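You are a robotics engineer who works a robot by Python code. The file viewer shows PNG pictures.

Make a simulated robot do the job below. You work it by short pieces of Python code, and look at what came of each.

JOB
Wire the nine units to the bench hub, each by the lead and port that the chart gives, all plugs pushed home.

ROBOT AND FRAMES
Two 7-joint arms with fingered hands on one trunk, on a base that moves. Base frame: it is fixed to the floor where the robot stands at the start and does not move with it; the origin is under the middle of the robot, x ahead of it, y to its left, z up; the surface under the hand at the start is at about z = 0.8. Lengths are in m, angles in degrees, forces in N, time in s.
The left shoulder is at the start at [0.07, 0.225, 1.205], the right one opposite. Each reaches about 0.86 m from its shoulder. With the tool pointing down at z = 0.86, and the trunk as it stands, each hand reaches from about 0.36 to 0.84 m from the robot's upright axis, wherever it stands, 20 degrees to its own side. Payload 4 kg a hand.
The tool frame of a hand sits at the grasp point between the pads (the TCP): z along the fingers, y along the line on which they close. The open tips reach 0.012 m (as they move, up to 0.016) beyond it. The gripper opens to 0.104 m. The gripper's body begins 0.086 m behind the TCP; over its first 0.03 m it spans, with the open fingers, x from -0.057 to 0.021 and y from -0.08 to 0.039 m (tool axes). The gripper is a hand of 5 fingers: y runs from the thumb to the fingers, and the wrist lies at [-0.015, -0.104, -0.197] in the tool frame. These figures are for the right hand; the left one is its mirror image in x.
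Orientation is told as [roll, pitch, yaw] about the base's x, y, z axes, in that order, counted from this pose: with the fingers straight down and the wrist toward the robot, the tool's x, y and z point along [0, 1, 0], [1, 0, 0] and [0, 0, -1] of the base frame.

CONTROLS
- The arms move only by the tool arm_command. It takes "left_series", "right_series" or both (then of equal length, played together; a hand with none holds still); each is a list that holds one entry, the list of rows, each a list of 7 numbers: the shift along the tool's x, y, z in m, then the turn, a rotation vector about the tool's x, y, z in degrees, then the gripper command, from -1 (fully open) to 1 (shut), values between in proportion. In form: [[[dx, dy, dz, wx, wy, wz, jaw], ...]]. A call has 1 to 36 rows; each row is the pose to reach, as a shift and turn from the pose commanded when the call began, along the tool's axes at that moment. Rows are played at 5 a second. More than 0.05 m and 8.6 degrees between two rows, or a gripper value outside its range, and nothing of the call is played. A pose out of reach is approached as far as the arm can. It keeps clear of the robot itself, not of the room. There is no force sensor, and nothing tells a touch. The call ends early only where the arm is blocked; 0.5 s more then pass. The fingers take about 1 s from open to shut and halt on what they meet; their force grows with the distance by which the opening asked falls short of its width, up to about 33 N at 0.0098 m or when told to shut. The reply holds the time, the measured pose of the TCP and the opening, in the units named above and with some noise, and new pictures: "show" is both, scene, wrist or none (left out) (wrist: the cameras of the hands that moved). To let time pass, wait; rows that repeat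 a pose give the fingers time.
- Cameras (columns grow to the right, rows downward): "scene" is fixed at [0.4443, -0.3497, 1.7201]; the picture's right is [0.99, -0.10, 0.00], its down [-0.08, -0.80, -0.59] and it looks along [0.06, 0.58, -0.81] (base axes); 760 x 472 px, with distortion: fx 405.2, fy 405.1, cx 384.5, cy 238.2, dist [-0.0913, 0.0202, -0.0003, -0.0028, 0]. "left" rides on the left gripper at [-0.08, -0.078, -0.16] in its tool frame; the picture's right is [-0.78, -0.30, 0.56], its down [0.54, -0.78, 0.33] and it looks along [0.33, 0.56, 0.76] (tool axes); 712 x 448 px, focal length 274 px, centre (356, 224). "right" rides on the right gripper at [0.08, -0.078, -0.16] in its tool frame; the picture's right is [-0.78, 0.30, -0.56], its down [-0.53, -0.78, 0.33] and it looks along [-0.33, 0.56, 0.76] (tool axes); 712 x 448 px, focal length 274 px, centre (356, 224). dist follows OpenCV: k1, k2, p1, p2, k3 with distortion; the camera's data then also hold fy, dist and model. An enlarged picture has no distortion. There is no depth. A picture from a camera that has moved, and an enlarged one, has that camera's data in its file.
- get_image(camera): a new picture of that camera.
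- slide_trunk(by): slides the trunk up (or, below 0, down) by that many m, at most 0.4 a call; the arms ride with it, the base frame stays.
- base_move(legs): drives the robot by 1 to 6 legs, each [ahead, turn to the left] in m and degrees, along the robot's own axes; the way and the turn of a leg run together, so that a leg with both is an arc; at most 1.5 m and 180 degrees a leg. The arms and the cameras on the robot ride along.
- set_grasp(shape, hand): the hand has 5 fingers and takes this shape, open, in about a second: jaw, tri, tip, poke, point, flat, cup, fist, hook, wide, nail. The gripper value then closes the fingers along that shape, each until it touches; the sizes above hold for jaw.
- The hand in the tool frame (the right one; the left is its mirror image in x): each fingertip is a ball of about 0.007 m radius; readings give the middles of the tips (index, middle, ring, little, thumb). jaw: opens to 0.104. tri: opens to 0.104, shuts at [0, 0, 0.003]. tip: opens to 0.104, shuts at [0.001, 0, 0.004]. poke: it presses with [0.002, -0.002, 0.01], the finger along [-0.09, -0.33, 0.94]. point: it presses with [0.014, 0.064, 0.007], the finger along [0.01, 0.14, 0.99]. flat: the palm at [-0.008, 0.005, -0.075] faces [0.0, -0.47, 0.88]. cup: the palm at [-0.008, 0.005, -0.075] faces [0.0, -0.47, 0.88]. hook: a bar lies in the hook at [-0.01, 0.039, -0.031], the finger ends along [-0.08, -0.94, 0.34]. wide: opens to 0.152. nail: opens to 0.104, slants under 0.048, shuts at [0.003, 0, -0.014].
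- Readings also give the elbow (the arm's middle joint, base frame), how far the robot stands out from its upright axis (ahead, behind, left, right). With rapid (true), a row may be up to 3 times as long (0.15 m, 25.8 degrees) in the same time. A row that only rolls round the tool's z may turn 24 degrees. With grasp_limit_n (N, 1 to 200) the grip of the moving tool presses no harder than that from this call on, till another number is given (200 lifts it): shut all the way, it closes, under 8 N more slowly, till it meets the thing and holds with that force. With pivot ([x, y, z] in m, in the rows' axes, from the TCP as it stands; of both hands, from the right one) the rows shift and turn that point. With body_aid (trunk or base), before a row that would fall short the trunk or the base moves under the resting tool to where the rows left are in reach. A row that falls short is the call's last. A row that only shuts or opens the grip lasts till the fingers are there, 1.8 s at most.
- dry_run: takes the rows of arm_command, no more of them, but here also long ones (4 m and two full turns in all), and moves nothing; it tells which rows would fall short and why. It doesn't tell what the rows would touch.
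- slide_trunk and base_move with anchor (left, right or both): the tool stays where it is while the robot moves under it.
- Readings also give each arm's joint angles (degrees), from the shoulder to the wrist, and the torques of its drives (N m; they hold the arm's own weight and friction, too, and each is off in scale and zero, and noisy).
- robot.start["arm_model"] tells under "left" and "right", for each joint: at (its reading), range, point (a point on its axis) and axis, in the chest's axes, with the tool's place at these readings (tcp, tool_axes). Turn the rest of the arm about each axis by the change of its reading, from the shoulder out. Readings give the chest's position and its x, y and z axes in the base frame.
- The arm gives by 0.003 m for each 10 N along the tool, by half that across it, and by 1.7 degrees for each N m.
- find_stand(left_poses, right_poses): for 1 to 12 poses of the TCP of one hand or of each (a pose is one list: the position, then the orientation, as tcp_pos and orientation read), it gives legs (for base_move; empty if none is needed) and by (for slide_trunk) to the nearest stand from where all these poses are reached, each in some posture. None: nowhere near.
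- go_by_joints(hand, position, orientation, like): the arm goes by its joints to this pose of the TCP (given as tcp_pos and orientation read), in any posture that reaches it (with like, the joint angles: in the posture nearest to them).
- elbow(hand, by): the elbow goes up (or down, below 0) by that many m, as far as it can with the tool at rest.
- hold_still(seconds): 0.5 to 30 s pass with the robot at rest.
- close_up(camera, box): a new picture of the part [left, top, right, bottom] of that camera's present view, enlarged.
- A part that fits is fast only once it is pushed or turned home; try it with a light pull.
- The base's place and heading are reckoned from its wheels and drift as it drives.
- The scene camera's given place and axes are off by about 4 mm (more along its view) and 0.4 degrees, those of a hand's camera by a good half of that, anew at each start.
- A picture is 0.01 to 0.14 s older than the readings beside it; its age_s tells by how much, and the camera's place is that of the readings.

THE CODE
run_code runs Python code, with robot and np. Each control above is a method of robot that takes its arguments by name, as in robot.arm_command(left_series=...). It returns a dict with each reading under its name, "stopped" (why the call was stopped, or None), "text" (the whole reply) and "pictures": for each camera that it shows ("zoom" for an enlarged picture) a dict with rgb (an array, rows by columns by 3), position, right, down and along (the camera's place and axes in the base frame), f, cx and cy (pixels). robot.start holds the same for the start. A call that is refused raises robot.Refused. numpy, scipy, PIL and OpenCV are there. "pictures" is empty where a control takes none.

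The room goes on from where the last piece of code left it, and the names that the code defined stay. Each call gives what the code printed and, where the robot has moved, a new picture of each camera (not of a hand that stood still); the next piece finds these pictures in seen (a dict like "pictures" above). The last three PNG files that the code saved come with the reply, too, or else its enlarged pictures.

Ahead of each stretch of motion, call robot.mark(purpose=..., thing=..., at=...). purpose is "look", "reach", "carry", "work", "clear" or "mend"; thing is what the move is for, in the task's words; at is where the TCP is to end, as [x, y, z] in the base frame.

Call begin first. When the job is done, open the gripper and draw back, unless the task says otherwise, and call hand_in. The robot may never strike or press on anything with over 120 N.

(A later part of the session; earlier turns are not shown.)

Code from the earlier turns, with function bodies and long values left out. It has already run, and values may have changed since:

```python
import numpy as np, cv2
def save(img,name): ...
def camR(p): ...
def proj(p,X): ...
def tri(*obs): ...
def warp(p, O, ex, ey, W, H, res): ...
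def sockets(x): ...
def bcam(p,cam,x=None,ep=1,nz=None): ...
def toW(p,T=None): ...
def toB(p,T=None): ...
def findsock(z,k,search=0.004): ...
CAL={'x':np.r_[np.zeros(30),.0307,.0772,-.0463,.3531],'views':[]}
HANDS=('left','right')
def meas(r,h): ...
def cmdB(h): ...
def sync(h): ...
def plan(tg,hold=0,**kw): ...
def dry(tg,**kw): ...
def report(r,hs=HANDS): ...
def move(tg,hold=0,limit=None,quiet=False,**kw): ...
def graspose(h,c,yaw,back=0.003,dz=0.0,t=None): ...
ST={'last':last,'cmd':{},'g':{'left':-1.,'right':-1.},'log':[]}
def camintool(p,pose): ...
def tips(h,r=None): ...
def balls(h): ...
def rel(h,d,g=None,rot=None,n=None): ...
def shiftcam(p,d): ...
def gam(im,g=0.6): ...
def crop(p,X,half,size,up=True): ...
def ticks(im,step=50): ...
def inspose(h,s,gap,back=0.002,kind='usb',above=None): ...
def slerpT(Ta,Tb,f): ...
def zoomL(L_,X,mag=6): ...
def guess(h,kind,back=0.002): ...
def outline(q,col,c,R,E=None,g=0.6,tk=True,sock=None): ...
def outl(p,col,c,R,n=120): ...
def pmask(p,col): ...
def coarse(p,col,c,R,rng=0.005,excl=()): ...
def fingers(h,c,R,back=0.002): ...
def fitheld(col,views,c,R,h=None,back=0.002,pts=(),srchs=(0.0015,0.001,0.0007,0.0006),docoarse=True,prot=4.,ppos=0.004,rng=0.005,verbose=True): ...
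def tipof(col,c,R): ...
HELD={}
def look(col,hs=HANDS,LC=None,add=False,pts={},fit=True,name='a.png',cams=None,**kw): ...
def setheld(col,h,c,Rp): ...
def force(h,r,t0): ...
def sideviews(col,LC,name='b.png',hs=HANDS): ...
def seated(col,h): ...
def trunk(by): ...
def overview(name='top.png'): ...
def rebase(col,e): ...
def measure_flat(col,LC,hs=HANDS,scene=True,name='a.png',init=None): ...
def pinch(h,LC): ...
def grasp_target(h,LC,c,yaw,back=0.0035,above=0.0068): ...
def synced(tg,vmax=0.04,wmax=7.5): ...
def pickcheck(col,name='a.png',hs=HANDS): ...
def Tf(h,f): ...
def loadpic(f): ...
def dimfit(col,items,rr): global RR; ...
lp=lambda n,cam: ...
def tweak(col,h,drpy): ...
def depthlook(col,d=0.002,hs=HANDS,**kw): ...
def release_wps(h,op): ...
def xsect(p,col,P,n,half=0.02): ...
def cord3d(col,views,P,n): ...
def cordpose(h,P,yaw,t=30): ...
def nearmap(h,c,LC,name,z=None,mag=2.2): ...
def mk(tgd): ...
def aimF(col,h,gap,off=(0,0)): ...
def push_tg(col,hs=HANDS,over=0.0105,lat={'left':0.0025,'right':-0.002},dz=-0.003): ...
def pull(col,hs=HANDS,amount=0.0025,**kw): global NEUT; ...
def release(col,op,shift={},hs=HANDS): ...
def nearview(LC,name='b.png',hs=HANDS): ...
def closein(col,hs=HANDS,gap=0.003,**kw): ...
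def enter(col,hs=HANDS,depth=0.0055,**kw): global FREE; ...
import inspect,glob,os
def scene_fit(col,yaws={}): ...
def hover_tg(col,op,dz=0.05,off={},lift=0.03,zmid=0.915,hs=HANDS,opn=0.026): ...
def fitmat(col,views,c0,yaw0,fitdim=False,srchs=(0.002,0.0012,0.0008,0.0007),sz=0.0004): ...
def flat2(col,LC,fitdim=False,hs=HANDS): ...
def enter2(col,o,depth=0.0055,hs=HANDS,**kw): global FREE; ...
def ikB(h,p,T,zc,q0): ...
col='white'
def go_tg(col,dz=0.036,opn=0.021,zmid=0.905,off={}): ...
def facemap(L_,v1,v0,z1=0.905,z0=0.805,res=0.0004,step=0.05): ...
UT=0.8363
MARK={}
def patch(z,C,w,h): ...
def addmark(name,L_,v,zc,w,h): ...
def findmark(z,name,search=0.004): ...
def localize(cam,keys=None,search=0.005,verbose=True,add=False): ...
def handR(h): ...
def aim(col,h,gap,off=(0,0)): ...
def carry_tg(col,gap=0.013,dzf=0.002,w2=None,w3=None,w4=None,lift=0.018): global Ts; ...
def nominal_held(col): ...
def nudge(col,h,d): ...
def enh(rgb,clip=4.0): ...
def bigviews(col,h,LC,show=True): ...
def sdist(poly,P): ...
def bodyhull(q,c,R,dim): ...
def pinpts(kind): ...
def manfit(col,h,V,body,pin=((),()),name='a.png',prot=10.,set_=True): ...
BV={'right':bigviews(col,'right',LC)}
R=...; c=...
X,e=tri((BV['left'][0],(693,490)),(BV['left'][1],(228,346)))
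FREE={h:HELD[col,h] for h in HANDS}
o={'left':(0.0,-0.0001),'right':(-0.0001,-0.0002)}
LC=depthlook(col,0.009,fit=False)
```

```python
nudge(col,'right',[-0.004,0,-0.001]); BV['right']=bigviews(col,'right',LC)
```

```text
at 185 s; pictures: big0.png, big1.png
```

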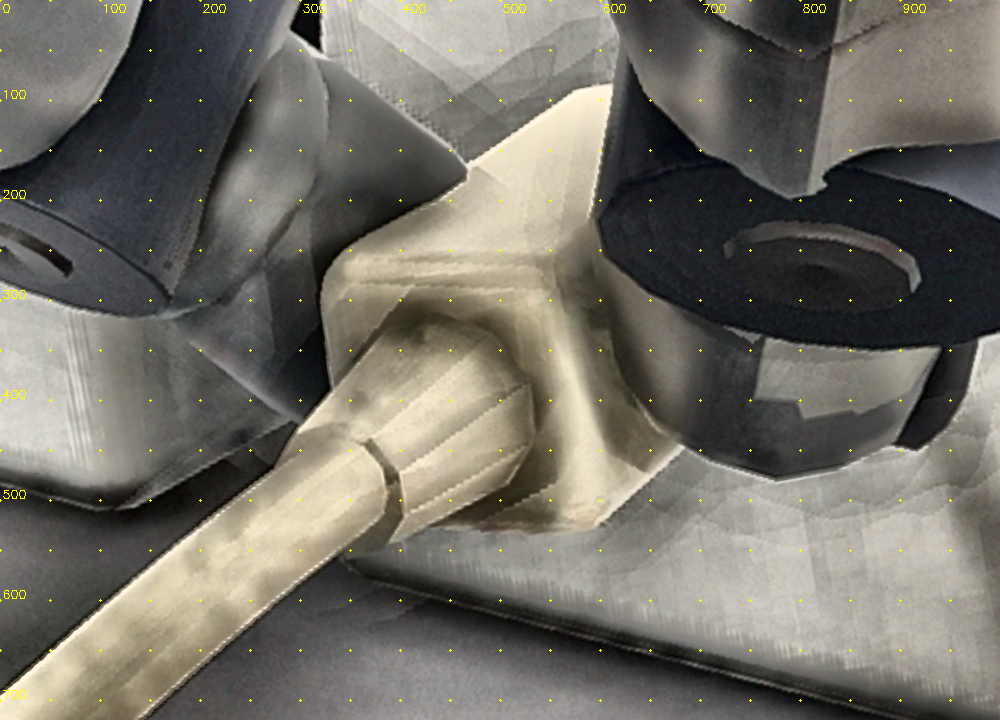

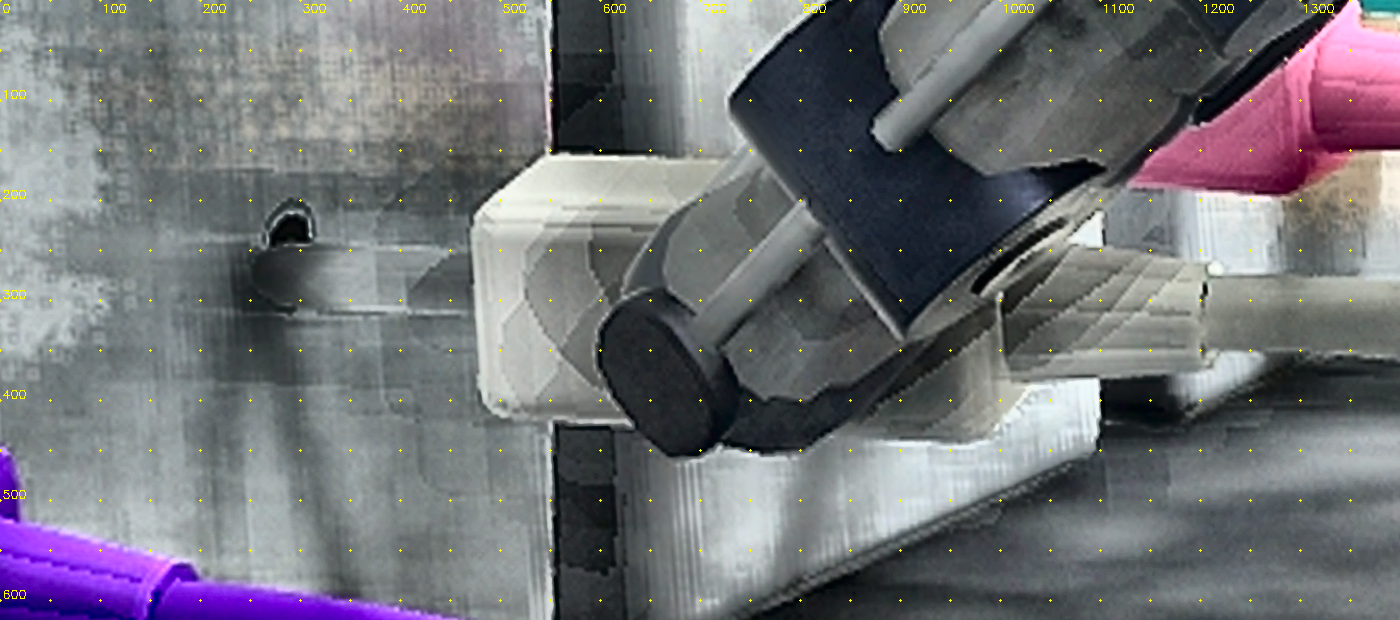

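```python
c,R=manfit(col,'right',BV['right'],[[(605,85),(578,88),(520,126),(470,160),(400,212),(350,243),(325,272),(322,310),(329,380),(450,528),(520,531),(580,531),(603,523),(640,487),(678,450)],
 [(720,159),(640,157),(560,154),(535,162),(500,190),(474,215),(472,280),(476,360),(484,403),(510,421),(560,422),(620,424),(870,440),(960,442),(990,432),(1015,402)]],
 [[],[(330,245),(400,248),(460,251),(330,311),(400,312),(460,313),(250,277)]],name='a.png')
X,e=tri((BV['right'][0],(338,488)),(BV['right'][1],(1205,315))); print('ring',((X-c)@R*1e3).round(2),e)
print([ (l['clock'],l['right_fingertips'][0],l['right_fingertips'][4]) for l in ST['log'][-5:]])
```

```text
res [ 0.05  0.03  0.08  0.12  0.04  0.19  0.   -0.04  0.01  0.   -0.04 -0.04  0.22  0.15  0.09  0.05  0.01  0.01 -0.05 -0.02 -0.02 -0.02  0.02  0.    0.1   0.03
 -0.02  0.2   0.09 -0.04 -0.14 -0.06 -0.07 -0.09  0.   -0.1  -0.18 -0.2 ]
sd [0.07 0.07 0.04] [0.7 0.2 0.5]
right buz tip-socket mm [ 0.5  3.8 -0.5] roll,pitch,yaw [-6.6  0.9  8.6] | vs nominal [-2.  -1.2 -3.2]
ring [-23.64   0.27   0.01] [0.0, 0.0]
[(176.0, [0.0012, 0.0098, 0.0047], [-0.0002, -0.0118, 0.0023]), (181.3, [0.0012, 0.0098, 0.0047], [0.0024, -0.0116, 0.0028]), (182.6, [0.0012, 0.0098, 0.0047], [0.0008, -0.0111, 0.0033]), (183.4, [0.0012, 0.0098, 0.0047], [0.0008, -0.0111, 0.0033]), (185.3, [0.0019, 0.0089, 0.0049], [0.0004, -0.0116, 0.0032])]
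at 185 s; pictures: a.png
```

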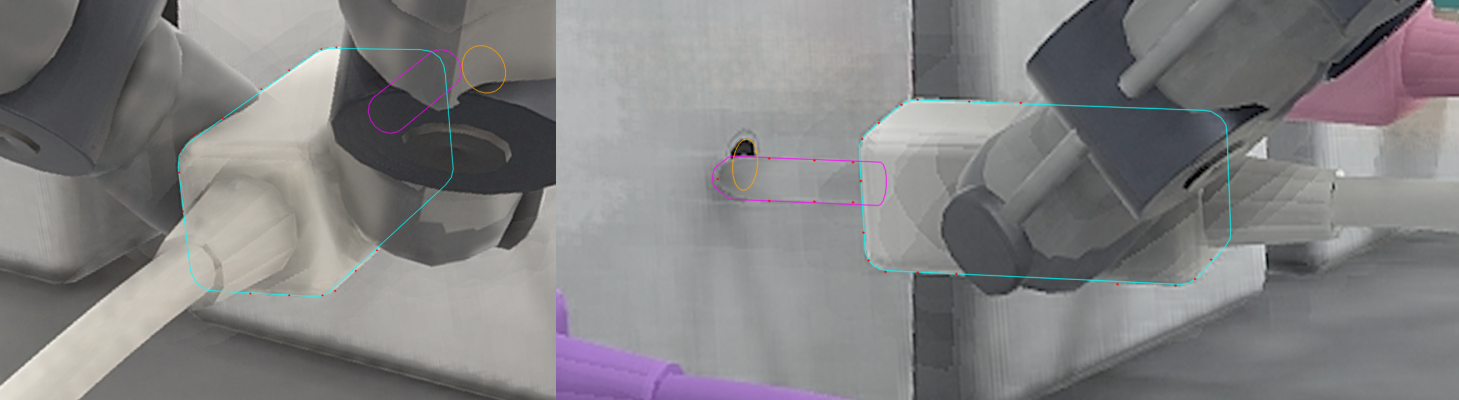

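```python
robot.mark(purpose='mend',thing='white plug at the buzzer socket',at=list(toW(aimF(col,'right',0.003)[0])))
r=move({'right':[(*aimF(col,'right',0.003),None,2)]},vmax=0.005,hold=2)
HELD[col,'right']=FREE['right']
LC={h:localize(h,search=0.006,verbose=False) for h in HANDS}
BV['right']=bigviews(col,'right',LC)
```

```text
right at [ 0.7976 -0.2046  0.8435] err mm [ 0.8 -0.3  0.7] deg [ 0.07 -0.17  0.02] open 0.002 idx [0.001  0.0109 0.0057] thb [ 0.0007 -0.0106  0.0031] q [  37   43  -41   63  106  -50 -128]
t 186.4 chest z 1.2556 stopped None
at 186 s; pictures: scene, right, big0.png, big1.png
```

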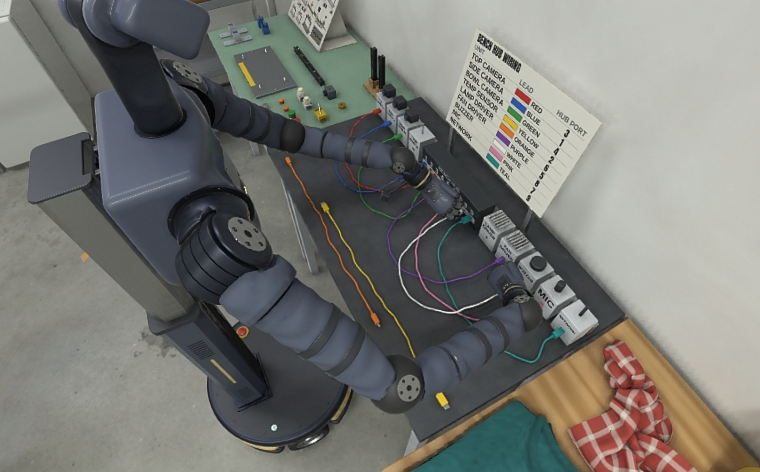

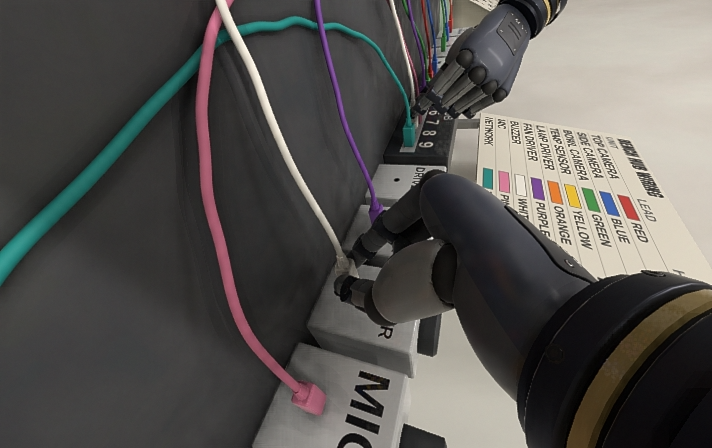

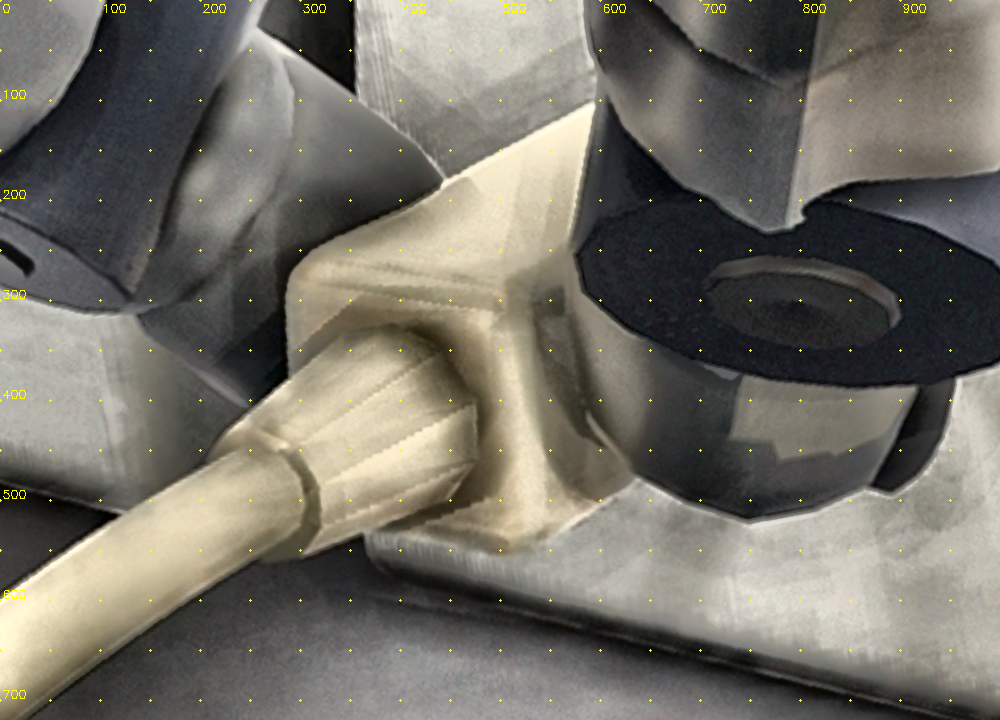

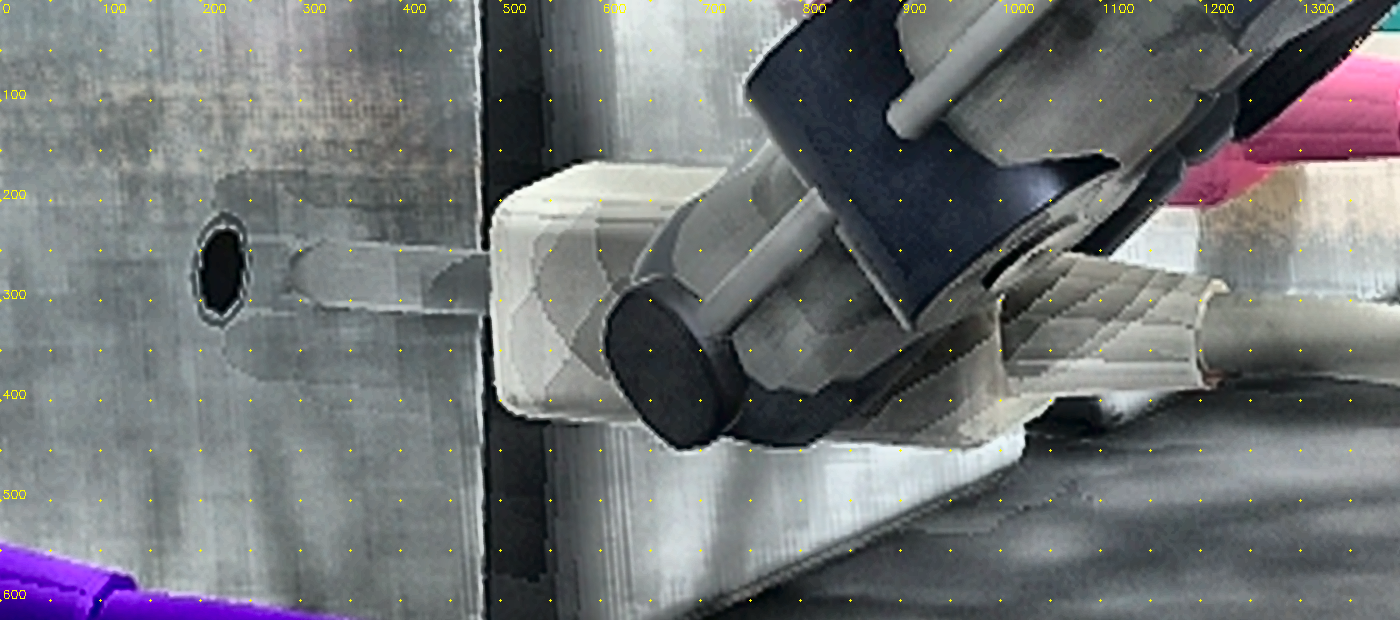

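```python
c,R=manfit(col,'right',BV['right'],[[(590,104),(520,139),(455,175),(385,215),(325,243),(296,263),(286,295),(289,365),(410,536),(460,546),(500,552),(530,547),(585,517),(630,482)],
 [(720,168),(650,164),(590,163),(550,174),(515,190),(494,212),(490,270),(493,360),(498,398),(525,416),(575,421),(625,425),(850,441),(960,448),(1005,433),(1045,410)]],
 [[],[(350,242),(410,246),(470,251),(350,306),(410,311),(470,314),(289,271)]],name='a.png')
X,e=tri((BV['right'][0],(264,494)),(BV['right'][1],(1213,335))); print('ring',((X-c)@R*1e3).round(2),e)
for l in ST['log'][-8:]: print(l['clock'],l['right_opening'],l['right_fingertips'][0],l['right_fingertips'][4],l['right_joint angles'])
```

```text
res [ 0.02  0.09  0.02 -0.09  0.04  0.02  0.    0.02  0.    0.04 -0.02 -0.02  0.21  0.03  0.07  0.06 -0.05  0.14  0.11 -0.05  0.04  0.03  0.05 -0.01  0.05  0.06
  0.01 -0.06  0.01  0.02 -0.07 -0.08 -0.13 -0.06 -0.02 -0.08 -0.18]
sd [0.07 0.07 0.03] [0.7 0.1 0.5]
right buz tip-socket mm [-4.2  0.4  0.3] roll,pitch,yaw [-2.4  0.6  1.4] | vs nominal [ 2.8 -1.2 -2.8]
ring [-23.86  -0.02  -0.1 ] [0.0, 0.0]
172.9 0.0199 [0.0, 0.0177, 0.004] [0.0002, -0.0185, 0.0031] [-10.6, 12.5, -35.9, 122.8, -48.6, -91.9, 14.1]
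174.1 0.0171 [-0.0001, 0.0172, 0.0031] [-0.0007, -0.0171, 0.0032] [-11.6, 12.8, -35.8, 116.8, -49.1, -87.1, 19.4]
176.0 0.0028 [0.0012, 0.0098, 0.0047] [-0.0002, -0.0118, 0.0023] [-11.7, 12.8, -35.9, 116.9, -49.3, -87.0, 19.5]
181.3 0.0021 [0.0012, 0.0098, 0.0047] [0.0024, -0.0116, 0.0028] [33.2, 45.2, -41.1, 69.7, 102.3, -42.9, -119.0]
182.6 0.0022 [0.0012, 0.0098, 0.0047] [0.0008, -0.0111, 0.0033] [37.8, 41.3, -39.2, 58.8, 107.2, -56.0, -134.7]
183.4 0.0022 [0.0012, 0.0098, 0.0047] [0.0008, -0.0111, 0.0033] [36.8, 42.7, -41.1, 62.4, 106.5, -49.9, -128.8]
185.3 0.0015 [0.0019, 0.0089, 0.0049] [0.0004, -0.0116, 0.0032] [38.6, 41.6, -41.7, 59.9, 105.9, -51.6, -128.5]
186.4 0.002 [0.001, 0.0109, 0.0057] [0.0007, -0.0106, 0.0031] [37.0, 42.9, -41.3, 62.7, 105.8, -50.5, -127.5]
at 186 s; pictures: a.png
```

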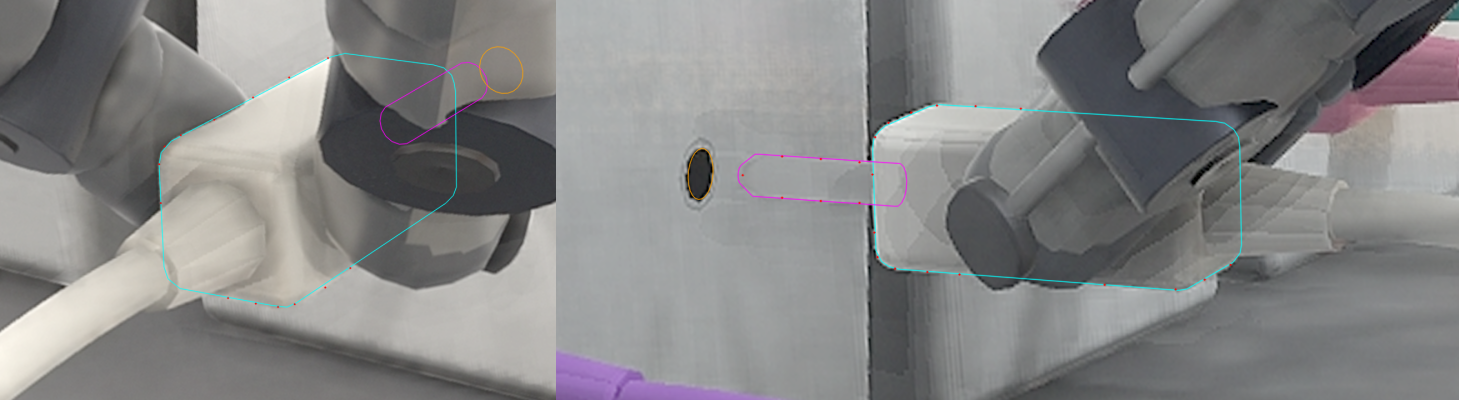

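```python
import json
S_=sockets(CAL['x']); CAND={k:[] for k in('mic','temp','h1','h2','h3','bowl')}
for f in glob.glob('pics/*_zoom.json'):
    d=json.load(open(f)); d=d.get('camera',d) if isinstance(d.get('camera',None),dict) else d
    q={k:(np.array(v) if isinstance(v,list) else v) for k,v in d.items()}
    pb=toB(q['position'])
    if pb[2]>1.2: continue
    cam='left' if (q['right']@np.array([0,0,1.]))<0 else 'right'
    qq=bcam(q,cam)
    for k in CAND:
        hw=0.03 if k in('mic','temp','bowl') else 0.012; top=0.052 if k in('mic','temp','bowl') else 0.034
        uv=proj(qq,S_[k]+np.array([[0,a*hw,b] for a in(-1,1) for b in(-0.008,top)])); dv=S_[k]-qq['position']
        if uv.min()>0 and uv[:,0].max()<712 and uv[:,1].max()<448: CAND[k].append((round(dv[0]/np.linalg.norm(dv),2),round(np.linalg.norm(dv),2),cam,f))
for k in CAND: CAND[k].sort(reverse=True); print(k,len(CAND[k]),CAND[k][:8])
```

```text
mic 112 [(np.float64(0.95), np.float64(0.34), 'right', 'pics/770_zoom.json'), (np.float64(0.92), np.float64(0.4), 'right', 'pics/1511_zoom.json'), (np.float64(0.92), np.float64(0.4), 'right', 'pics/1496_zoom.json'), (np.float64(0.91), np.float64(0.41), 'right', 'pics/1479_zoom.json'), (np.float64(0.89), np.float64(0.24), 'right', 'pics/1533_zoom.json'), (np.float64(0.87), np.float64(0.23), 'right', 'pics/1604_zoom.json'), (np.float64(0.87), np.float64(0.23), 'right', 'pics/1582_zoom.json'), (np.float64(0.87), np.float64(0.23), 'right', 'pics/1558_zoom.json')]
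temp 97 [(np.float64(0.87), np.float64(0.42), 'left', 'pics/1508_zoom.json'), (np.float64(0.87), np.float64(0.42), 'left', 'pics/1494_zoom.json'), (np.float64(0.86), np.float64(0.43), 'left', 'pics/1477_zoom.json'), (np.float64(0.79), np.float64(0.37), 'left', 'pics/832_zoom.json'), (np.float64(0.79), np.float64(0.37), 'left', 'pics/816_zoom.json'), (np.float64(0.78), np.float64(0.27), 'left', 'pics/342_zoom.json'), (np.float64(0.77), np.float64(0.27), 'right', 'pics/1039_zoom.json'), (np.float64(0.76), np.float64(0.27), 'left', 'pics/370_zoom.json')]
h1 164 [(np.float64(0.94), np.float64(0.39), 'left', 'pics/1504_zoom.json'), (np.float64(0.94), np.float64(0.39), 'left', 'pics/1503_zoom.json'), (np.float64(0.94), np.float64(0.39), 'left', 'pics/1490_zoom.json'), (np.float64(0.94), np.float64(0.39), 'left', 'pics/1489_zoom.json'), (np.float64(0.93), np.float64(0.4), 'left', 'pics/1473_zoom.json'), (np.float64(0.93), np.float64(0.4), 'left', 'pics/1472_zoom.json'), (np.float64(0.89), np.float64(0.33), 'left', 'pics/827_zoom.json'), (np.float64(0.89), np.float64(0.33), 'left', 'pics/811_zoom.json')]
h2 185 [(np.float64(0.93), np.float64(0.32), 'left', 'pics/828_zoom.json'), (np.float64(0.92), np.float64(0.31), 'left', 'pics/812_zoom.json'), (np.float64(0.9), np.float64(0.2), 'right', 'pics/1220_zoom.json'), (np.float64(0.9), np.float64(0.2), 'right', 'pics/1169_zoom.json'), (np.float64(0.89), np.float64(0.2), 'right', 'pics/1194_zoom.json'), (np.float64(0.88), np.float64(0.3), 'left', 'pics/796_zoom.json'), (np.float64(0.84), np.float64(0.25), 'right', 'pics/862_zoom.json'), (np.float64(0.84), np.float64(0.25), 'right', 'pics/852_zoom.json')]
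h3 231 [(np.float64(0.95), np.float64(0.31), 'left', 'pics/829_zoom.json'), (np.float64(0.95), np.float64(0.3), 'left', 'pics/813_zoom.json'), (np.float64(0.94), np.float64(0.22), 'right', 'pics/1035_zoom.json'), (np.float64(0.94), np.float64(0.22), 'right', 'pics/1034_zoom.json'), (np.float64(0.94), np.float64(0.22), 'left', 'pics/1302_zoom.json'), (np.float64(0.94), np.float64(0.21), 'left', 'pics/1348_zoom.json'), (np.float64(0.94), np.float64(0.21), 'left', 'pics/1326_zoom.json'), (np.float64(0.93), np.float64(0.21), 'right', 'pics/1059_zoom.json')]
bowl 97 [(np.float64(0.94), np.float64(0.39), 'left', 'pics/1288_zoom.json'), (np.float64(0.94), np.float64(0.39), 'left', 'pics/1272_zoom.json'), (np.float64(0.93), np.float64(0.39), 'left', 'pics/1253_zoom.json'), (np.float64(0.9), np.float64(0.24), 'left', 'pics/341_zoom.json'), (np.float64(0.89), np.float64(0.23), 'left', 'pics/369_zoom.json'), (np.float64(0.88), np.float64(0.22), 'left', 'pics/394_zoom.json'), (np.float64(0.87), np.float64(0.22), 'left', 'pics/498_zoom.json'), (np.float64(0.87), np.float64(0.22), 'left', 'pics/472_zoom.json')]
at 186 s; pictures: none, as the robot has not moved
```

```python
def tied(f,cam,k):
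    q=bcam(loadpic(f),cam); fs_=findsock(q,k,0.005)
    if fs_ is None: print(f,k,'no socket'); return None
    q=dict(q); q['position']=q['position']-fs_[1]; print(f,k,(fs_[1]*1e3).round(1)); return q
ims=[]; TQ={}
for k,cam,fs_ in(('mic','right',[770,1511]),('temp','left',[1508,1494,342]),('h2','left',[828,812,1504]),('h1','left',[827,811]),('h3','left',[829,813])):
    for n in fs_:
        q=tied('pics/%d_zoom.json'%n,cam,k)
        if q is None: continue
        TQ[k,n]=q; im=warp(q,[UT,S_[k][1]+0.045,0.895],[0,-1,0],[0,0,-1],225,175,0.0004).copy(); cv2.putText(im,'%s %d'%(k,n),(3,170),0,0.45,(255,255,0),1); ims.append(im)
while len(ims)%6: ims.append(ims[0]*0)
save(np.vstack([np.hstack(ims[i:i+6]) for i in range(0,len(ims),6)]),'a.png')
```

```text
pics/770_zoom.json mic no socket
pics/1511_zoom.json mic [ 0.  -0.4  0.2]
pics/1508_zoom.json temp [0.  1.5 0.7]
pics/1494_zoom.json temp [ 0.  -0.4 -0.5]
pics/342_zoom.json temp no socket
pics/828_zoom.json h2 [ 0.   1.3 -1. ]
pics/812_zoom.json h2 [ 0.   0.8 -2.2]
pics/1504_zoom.json h2 no socket
pics/827_zoom.json h1 [ 0.   1.5 -1. ]
pics/811_zoom.json h1 [ 0.   1.  -2.2]
pics/829_zoom.json h3 [ 0.  1. -1.]
pics/813_zoom.json h3 [ 0.   0.6 -2.2]
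at 186 s; pictures: a.png
```

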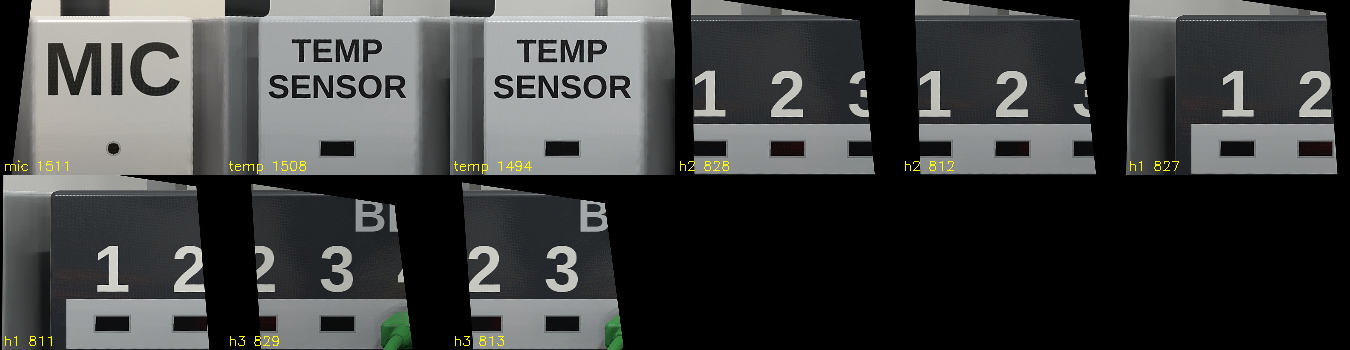

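```python
def addq(name,q,v,zc,w,h): C=np.array([UT,v,zc]); MARK[name]=(C,w,h,patch(q,C,w,h))
q=TQ['mic',1511]; v=S_['mic'][1]
addq('micM0',q,v+0.021,0.8675,0.016,0.027); addq('micM1',q,v+0.009,0.8675,0.016,0.027); addq('micC',q,v-0.013,0.8675,0.030,0.027)
q=TQ['temp',1494]; v=S_['temp'][1]
for n,(zc,w) in enumerate([(0.8750,0.040),(0.8603,0.058)]):
    for m,dv in enumerate((w/4,-w/4)): addq('temp%d%d'%(n,m),q,v+dv,zc,w/2,0.014)
for i,n in((1,827),(2,828),(3,829)): addq('d%d'%i,TQ['h%d'%i,n],S_['h%d'%i][1],0.8575,0.019,0.021)
ims=[]
for n in(341,369,394):
    q=tied('pics/%d_zoom.json'%n,'left','bowl')
    if q is not None: TQ['bowl',n]=q; ims.append(warp(q,[UT,S_['bowl'][1]+0.045,0.895],[0,-1,0],[0,0,-1],225,175,0.0004))
if ims: save(np.hstack(ims),'b.png')
LC0=LC; LC={h:localize(h,search=0.006) for h in HANDS}
def recam(q,Lold,Lnew):
    Mo,Mn=camR(Lold[0]),camR(Lnew[0]); Q=Mo.T@Mn; o=dict(q); o['position']=Lnew[0]['position']
    for k in('right','down','along'): o[k]=np.array(q[k])@Q
    return o
V=[recam(BV['right'][0],LC0['right'],LC['right']),recam(BV['right'][1],LC0['left'],LC['left'])]
PTS=([[(590,104),(520,139),(455,175),(385,215),(325,243),(296,263),(286,295),(289,365),(410,536),(460,546),(500,552),(530,547),(585,517),(630,482)],
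 [(720,168),(650,164),(590,163),(550,174),(515,190),(494,212),(490,270),(493,360),(498,398),(525,416),(575,421),(625,425),(850,441),(960,448),(1005,433),(1045,410)]],
 [[],[(350,242),(410,246),(470,251),(350,306),(410,311),(470,314),(289,271)]])
c,R=manfit(col,'right',V,*PTS)
```

```text
pics/341_zoom.json bowl no socket
pics/369_zoom.json bowl no socket
pics/394_zoom.json bowl no socket
left h6(0.0,0.1) lamp(-0.1,0.3) buz(-0.1,0.4) 
   marks d6(0.0,0.1) d7(-0.0,0.2) fan00(-0.3,0.4) fan01(-0.4,0.4) fan10(-0.4,0.4) fan11(-0.4,0.4) buz00(-0.4,0.5) buz01(-0.4,0.5) micM0(-0.2,0.3) 
   corr mm [-0.   0.3  0.4] deg [0.03 0.06 0.02] rms 0.38 max 1.26
right lamp(0.9,-1.8) temp(3.4,-2.4) 
   marks d7(1.8,-1.9) d8(1.7,-1.9) d9(1.6,-1.9) micM0(0.5,-1.4) micM1(0.4,-1.4) 
   corr mm [ 0.9  0.5 -0.3] deg [-0.06  0.1   0.01] rms 0.24 max 0.68
res [ 0.02  0.09  0.03 -0.09  0.05  0.03  0.    0.01  0.    0.04 -0.02 -0.01  0.22  0.05  0.08  0.07 -0.05  0.14  0.11 -0.05  0.04  0.03  0.05 -0.    0.05  0.06
  0.01 -0.06  0.01  0.02 -0.07 -0.08 -0.13 -0.06 -0.02 -0.08 -0.18]
sd [0.07 0.07 0.04] [0.7 0.1 0.5]
right buz tip-socket mm [-4.1  0.3  0.4] roll,pitch,yaw [-2.4  0.6  1.5] | vs nominal [ 2.8 -1.3 -2.7]
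at 186 s; pictures: a.png
```

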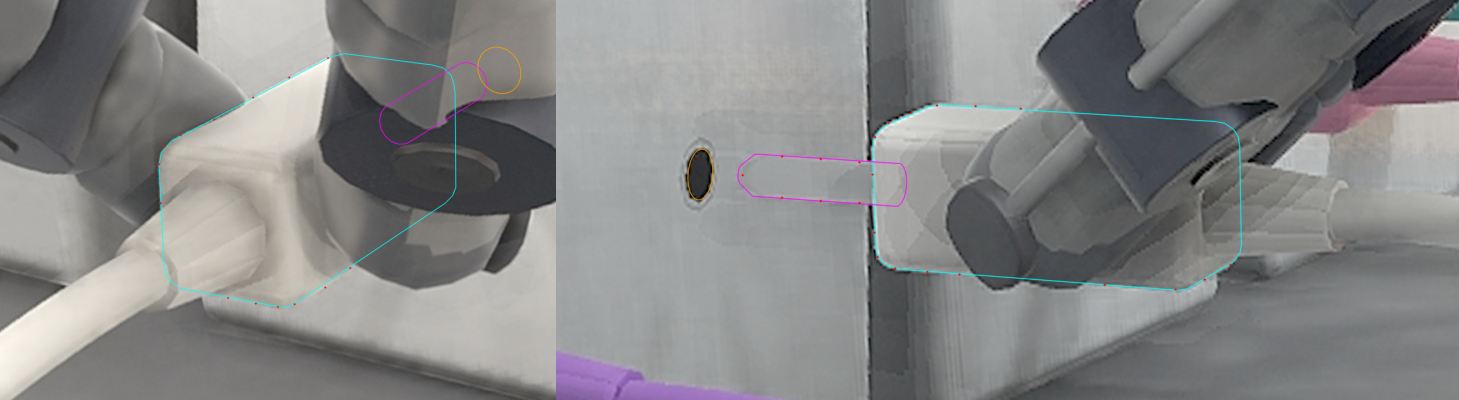

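```python
robot.mark(purpose='work',thing='white plug into the buzzer socket',at=list(toW(aim(col,'right',-0.014)[0])))
r=move({'right':[rel('right',[0.0033,-0.0006,-0.0004],n=2)]},vmax=0.002,hold=1)
LC={h:localize(h,search=0.006,verbose=False) for h in HANDS}
BV['right']=bigviews(col,'right',LC)
```

```text
right at [ 0.7994 -0.204   0.843 ] err mm [-0.8  0.9  0.6] deg [ 0.07 -0.17  0.02] open 0.0023 idx [0.001  0.0109 0.0057] thb [ 0.0007 -0.0106  0.0031] q [  38   42  -41   62  106  -51 -128]
t 187.1 chest z 1.2556 stopped None
at 187 s; pictures: scene, big0.png, big1.png
```

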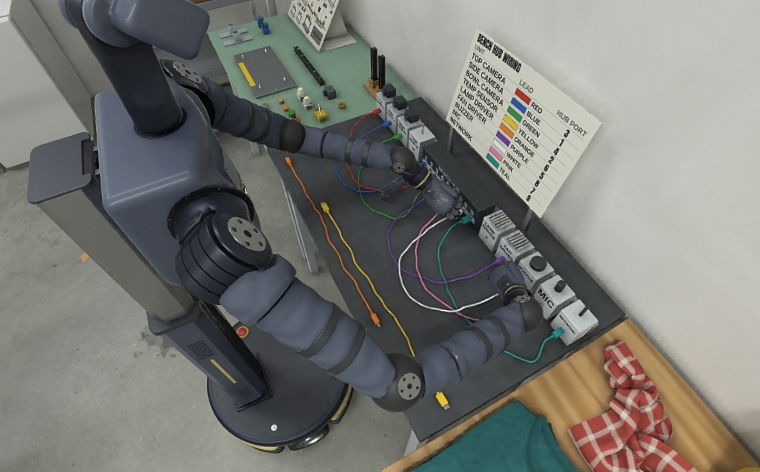

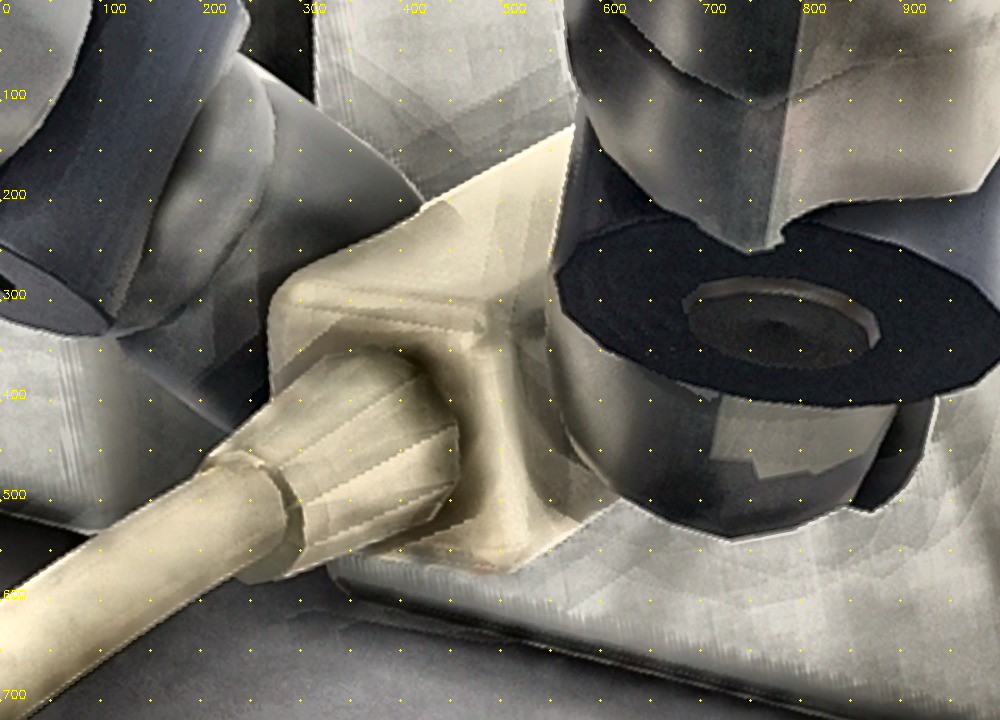

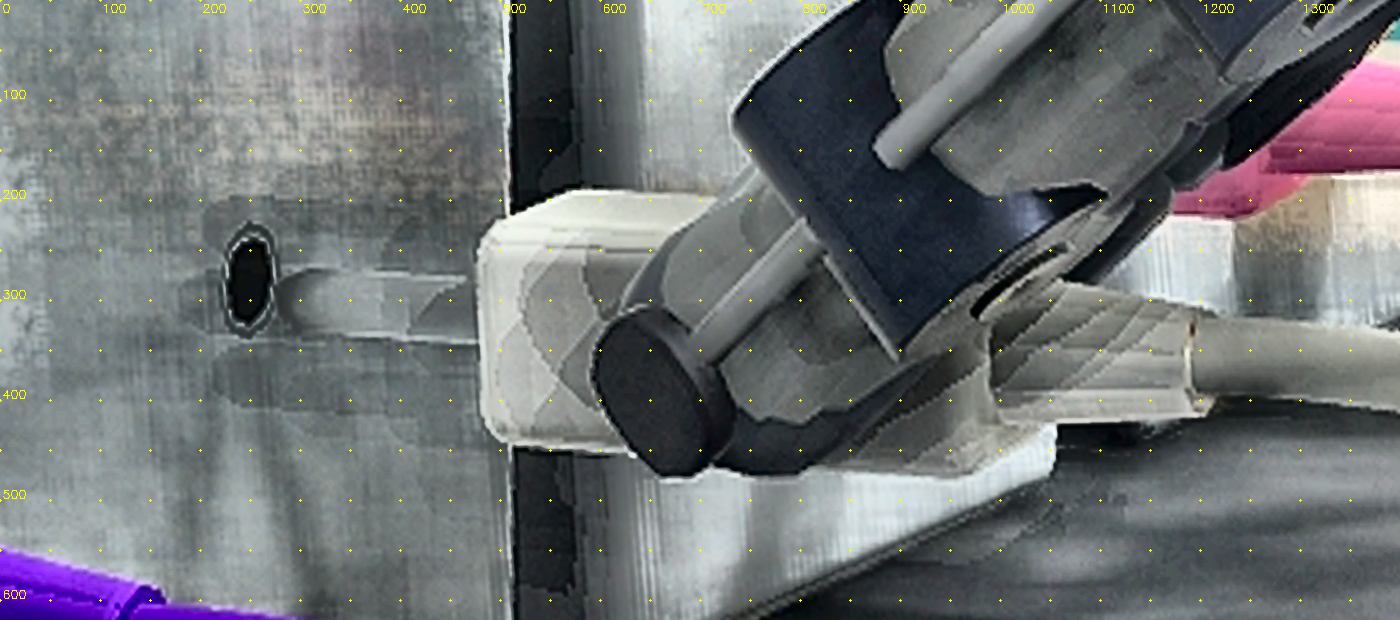

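```python
P0=[(np.array(PTS[0][0])+[-19,21.5]).tolist(),(np.array(PTS[0][1])+[-13,28]).tolist()]; P1=[[],(np.array(PTS[1][1])+[-13,28]).tolist()]
c,R=manfit(col,'right',BV['right'],P0,P1)
```

```text
res [ 0.02  0.1   0.04 -0.07  0.08  0.05  0.01  0.01  0.01  0.04 -0.02  0.02  0.26  0.09  0.06  0.05 -0.06  0.14  0.09 -0.06  0.04  0.03  0.05 -0.01  0.05  0.06
  0.02 -0.04 -0.   -0.01 -0.07 -0.08 -0.13 -0.07 -0.03 -0.09 -0.18]
sd [0.07 0.07 0.04] [0.7 0.1 0.5]
right buz tip-socket mm [-1.8  0.6 -0.7] roll,pitch,yaw [-2.1  0.7  1.6] | vs nominal [ 1.9 -0.5 -3.4]
at 187 s; pictures: a.png
```

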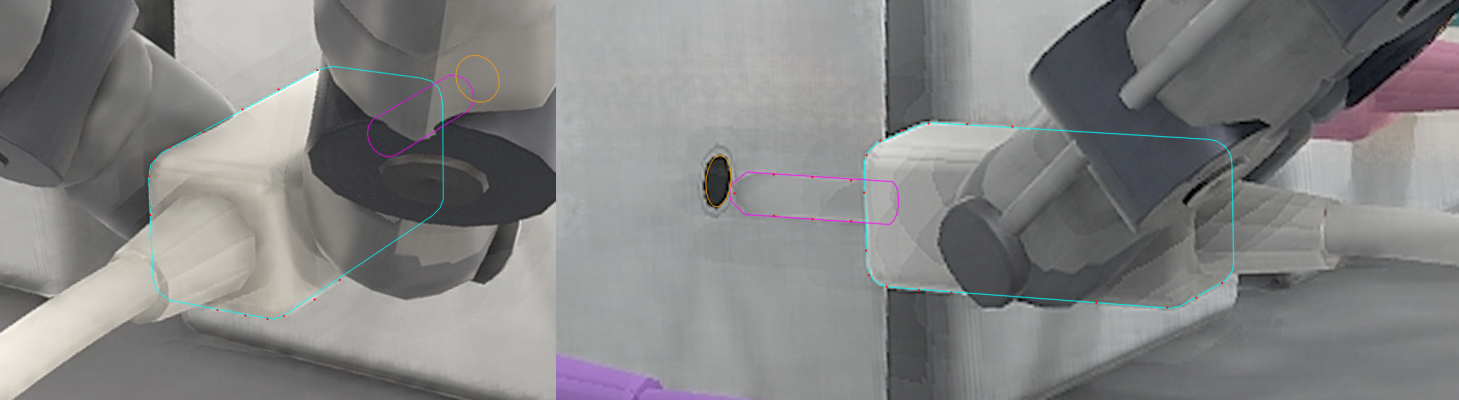

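```python
FREE['right']=HELD[col,'right']
r=move({'right':[rel('right',[0.0009,-0.0009,0.0006],n=1.5),rel('right',[0.0075,-0.0010,0.0005])]},vmax=0.002,hold=1,ease=False)
LC=depthlook(col,0.0105,fit=False)
```

```text
right at [ 0.8061 -0.2051  0.8436] err mm [-1.5  0.8  0.7] deg [-0.05  0.02  0.02] open 0.002 idx [0.001  0.0109 0.0057] thb [ 0.0007 -0.0106  0.0031] q [  39   41  -41   60  106  -52 -129]
t 189.0 chest z 1.2556 stopped None
left h6(0.2,0.2) lamp(0.2,0.4) 
   marks d6(0.2,0.2) d7(0.3,0.3) fan00(-0.1,0.5) fan01(-0.1,0.7) fan10(-0.1,0.5) fan11(-0.1,0.6) buz00(-0.0,0.7) buz01(-0.0,0.7) 
   corr mm [-0.  -0.1  0.5] deg [-0.    0.07  0.04] rms 0.23 max 0.55
right lamp(0.6,1.2) temp(1.8,0.9) 
   marks d6(1.1,0.9) d7(1.1,1.0) d8(1.0,1.1) d9(1.0,1.1) lamp10(0.6,1.2) micM0(0.9,1.2) micM1(0.8,1.3) 
   corr mm [-1.1  0.2 -0.3] deg [-0.02 -0.06  0.09] rms 0.3 max 0.71
at 189 s; pictures: scene, right, a.png
```

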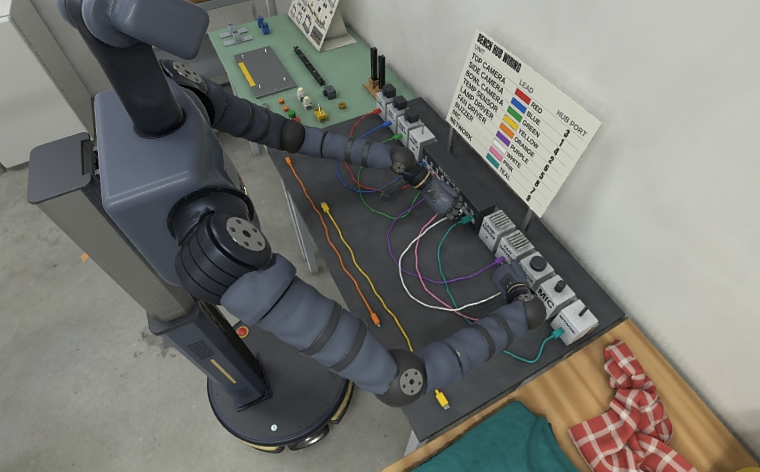

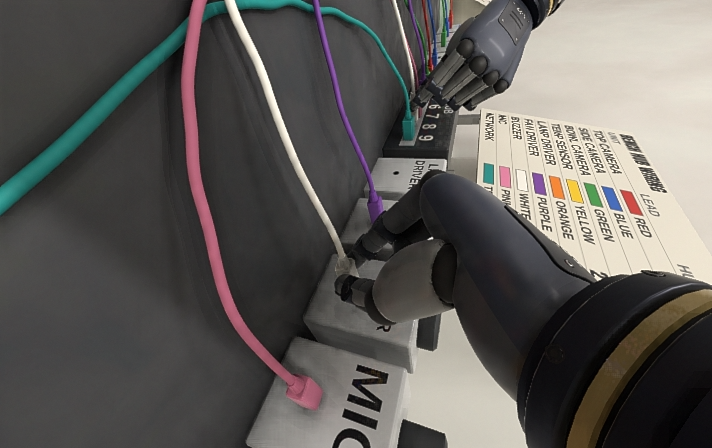

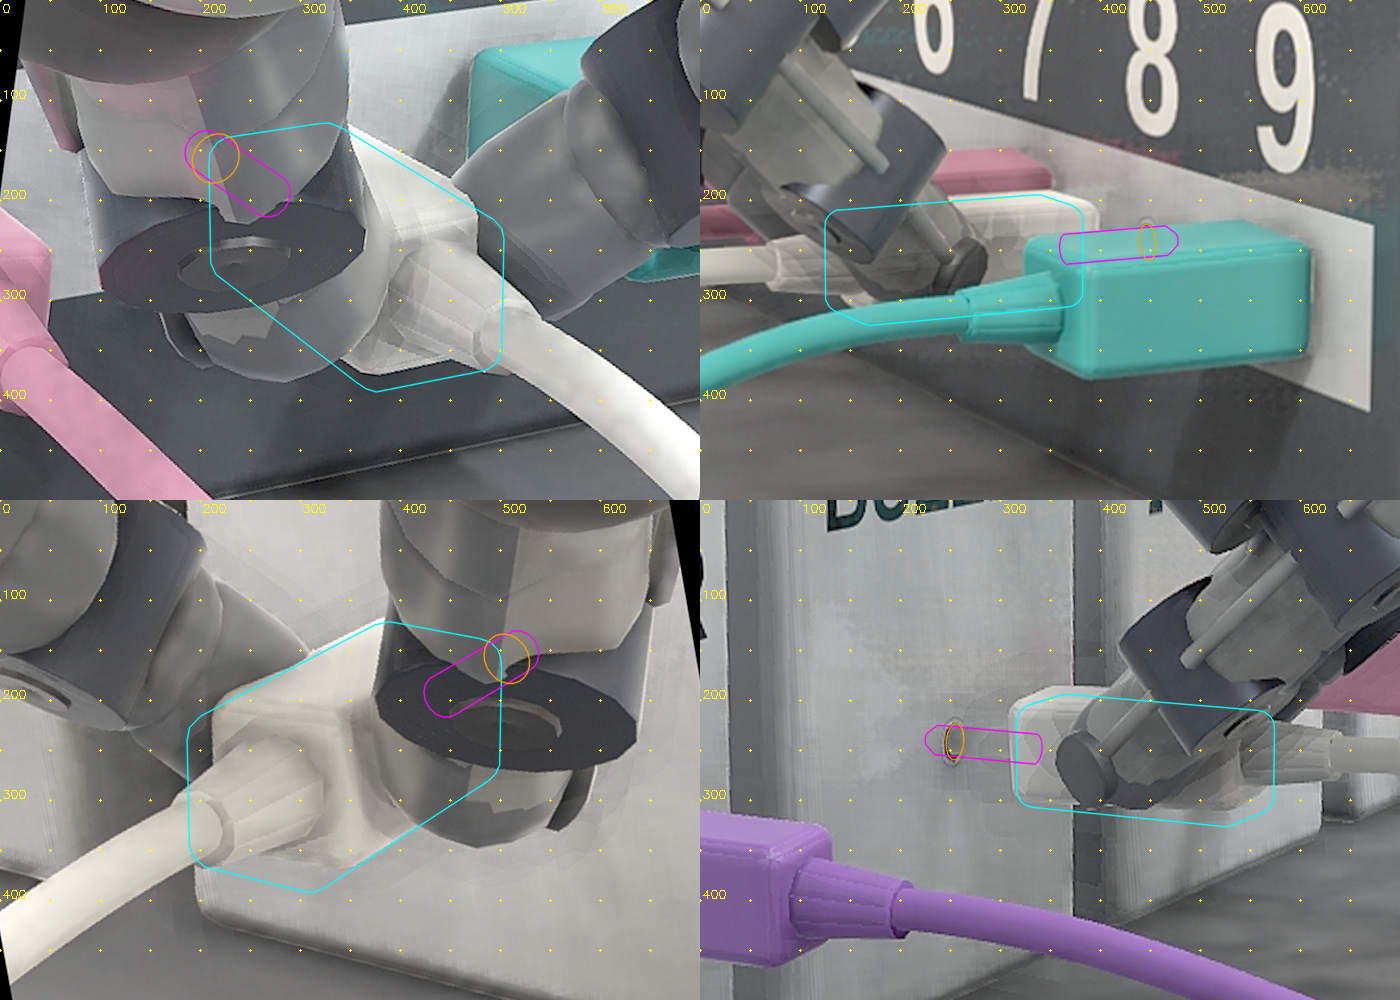

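```python
robot.mark(purpose='work',thing='white plugs home',at=list(toW(aimF(col,'right',-0.014)[0])))
tg=push_tg(col,over=0.0095,lat={'left':0.0028,'right':-0.0012},dz=-0.0028)
r=move(tg,vmax=0.0025,hold=1,limit=19)
LC=depthlook(col,0.0,fit=False); sideviews(col,LC)
```

```text
left at [0.8111 0.0622 0.8412] err mm [-5.8 -2.2  1.3] deg [-0.01  0.01 -0.03] open 0.0094 idx [-0.0008  0.0098  0.003 ] thb [-0.0009 -0.0102  0.0018] q [ 42  11 -55  66  56 -34 -73]
right at [ 0.8175 -0.2056  0.8421] err mm [-7.8  0.1  2.2] deg [0.17 0.13 0.46] open 0.0015 idx [0.0016 0.0103 0.0048] thb [ 0.0027 -0.0104  0.003 ] q [  41   39  -41   55  105  -52 -130]
t 191.1 chest z 1.2562 stopped None
left h6(0.2,-0.3) lamp(-0.1,-0.1) 
   marks d6(0.2,-0.2) fan00(-0.4,-0.0) fan01(-0.5,0.1) fan10(-0.5,-0.0) fan11(-0.5,0.0) buz00(-0.4,0.0) 
   corr mm [-0.2  0.   0.5] deg [-0.02  0.02  0.03] rms 0.23 max 0.48
right lamp(1.7,0.8) temp(4.7,0.2) 
   marks d7(2.9,0.6) d8(2.6,0.7) d9(2.5,0.7) lamp00(1.9,0.9) lamp10(1.8,0.8) lamp11(1.6,0.9) micM0(1.3,1.1) micM1(1.3,1.2) 
   corr mm [-1.2  0.7 -0.2] deg [-0.05 -0.03  0.12] rms 0.3 max 0.61
at 191 s; pictures: scene, right, left, a.png, b.png
```

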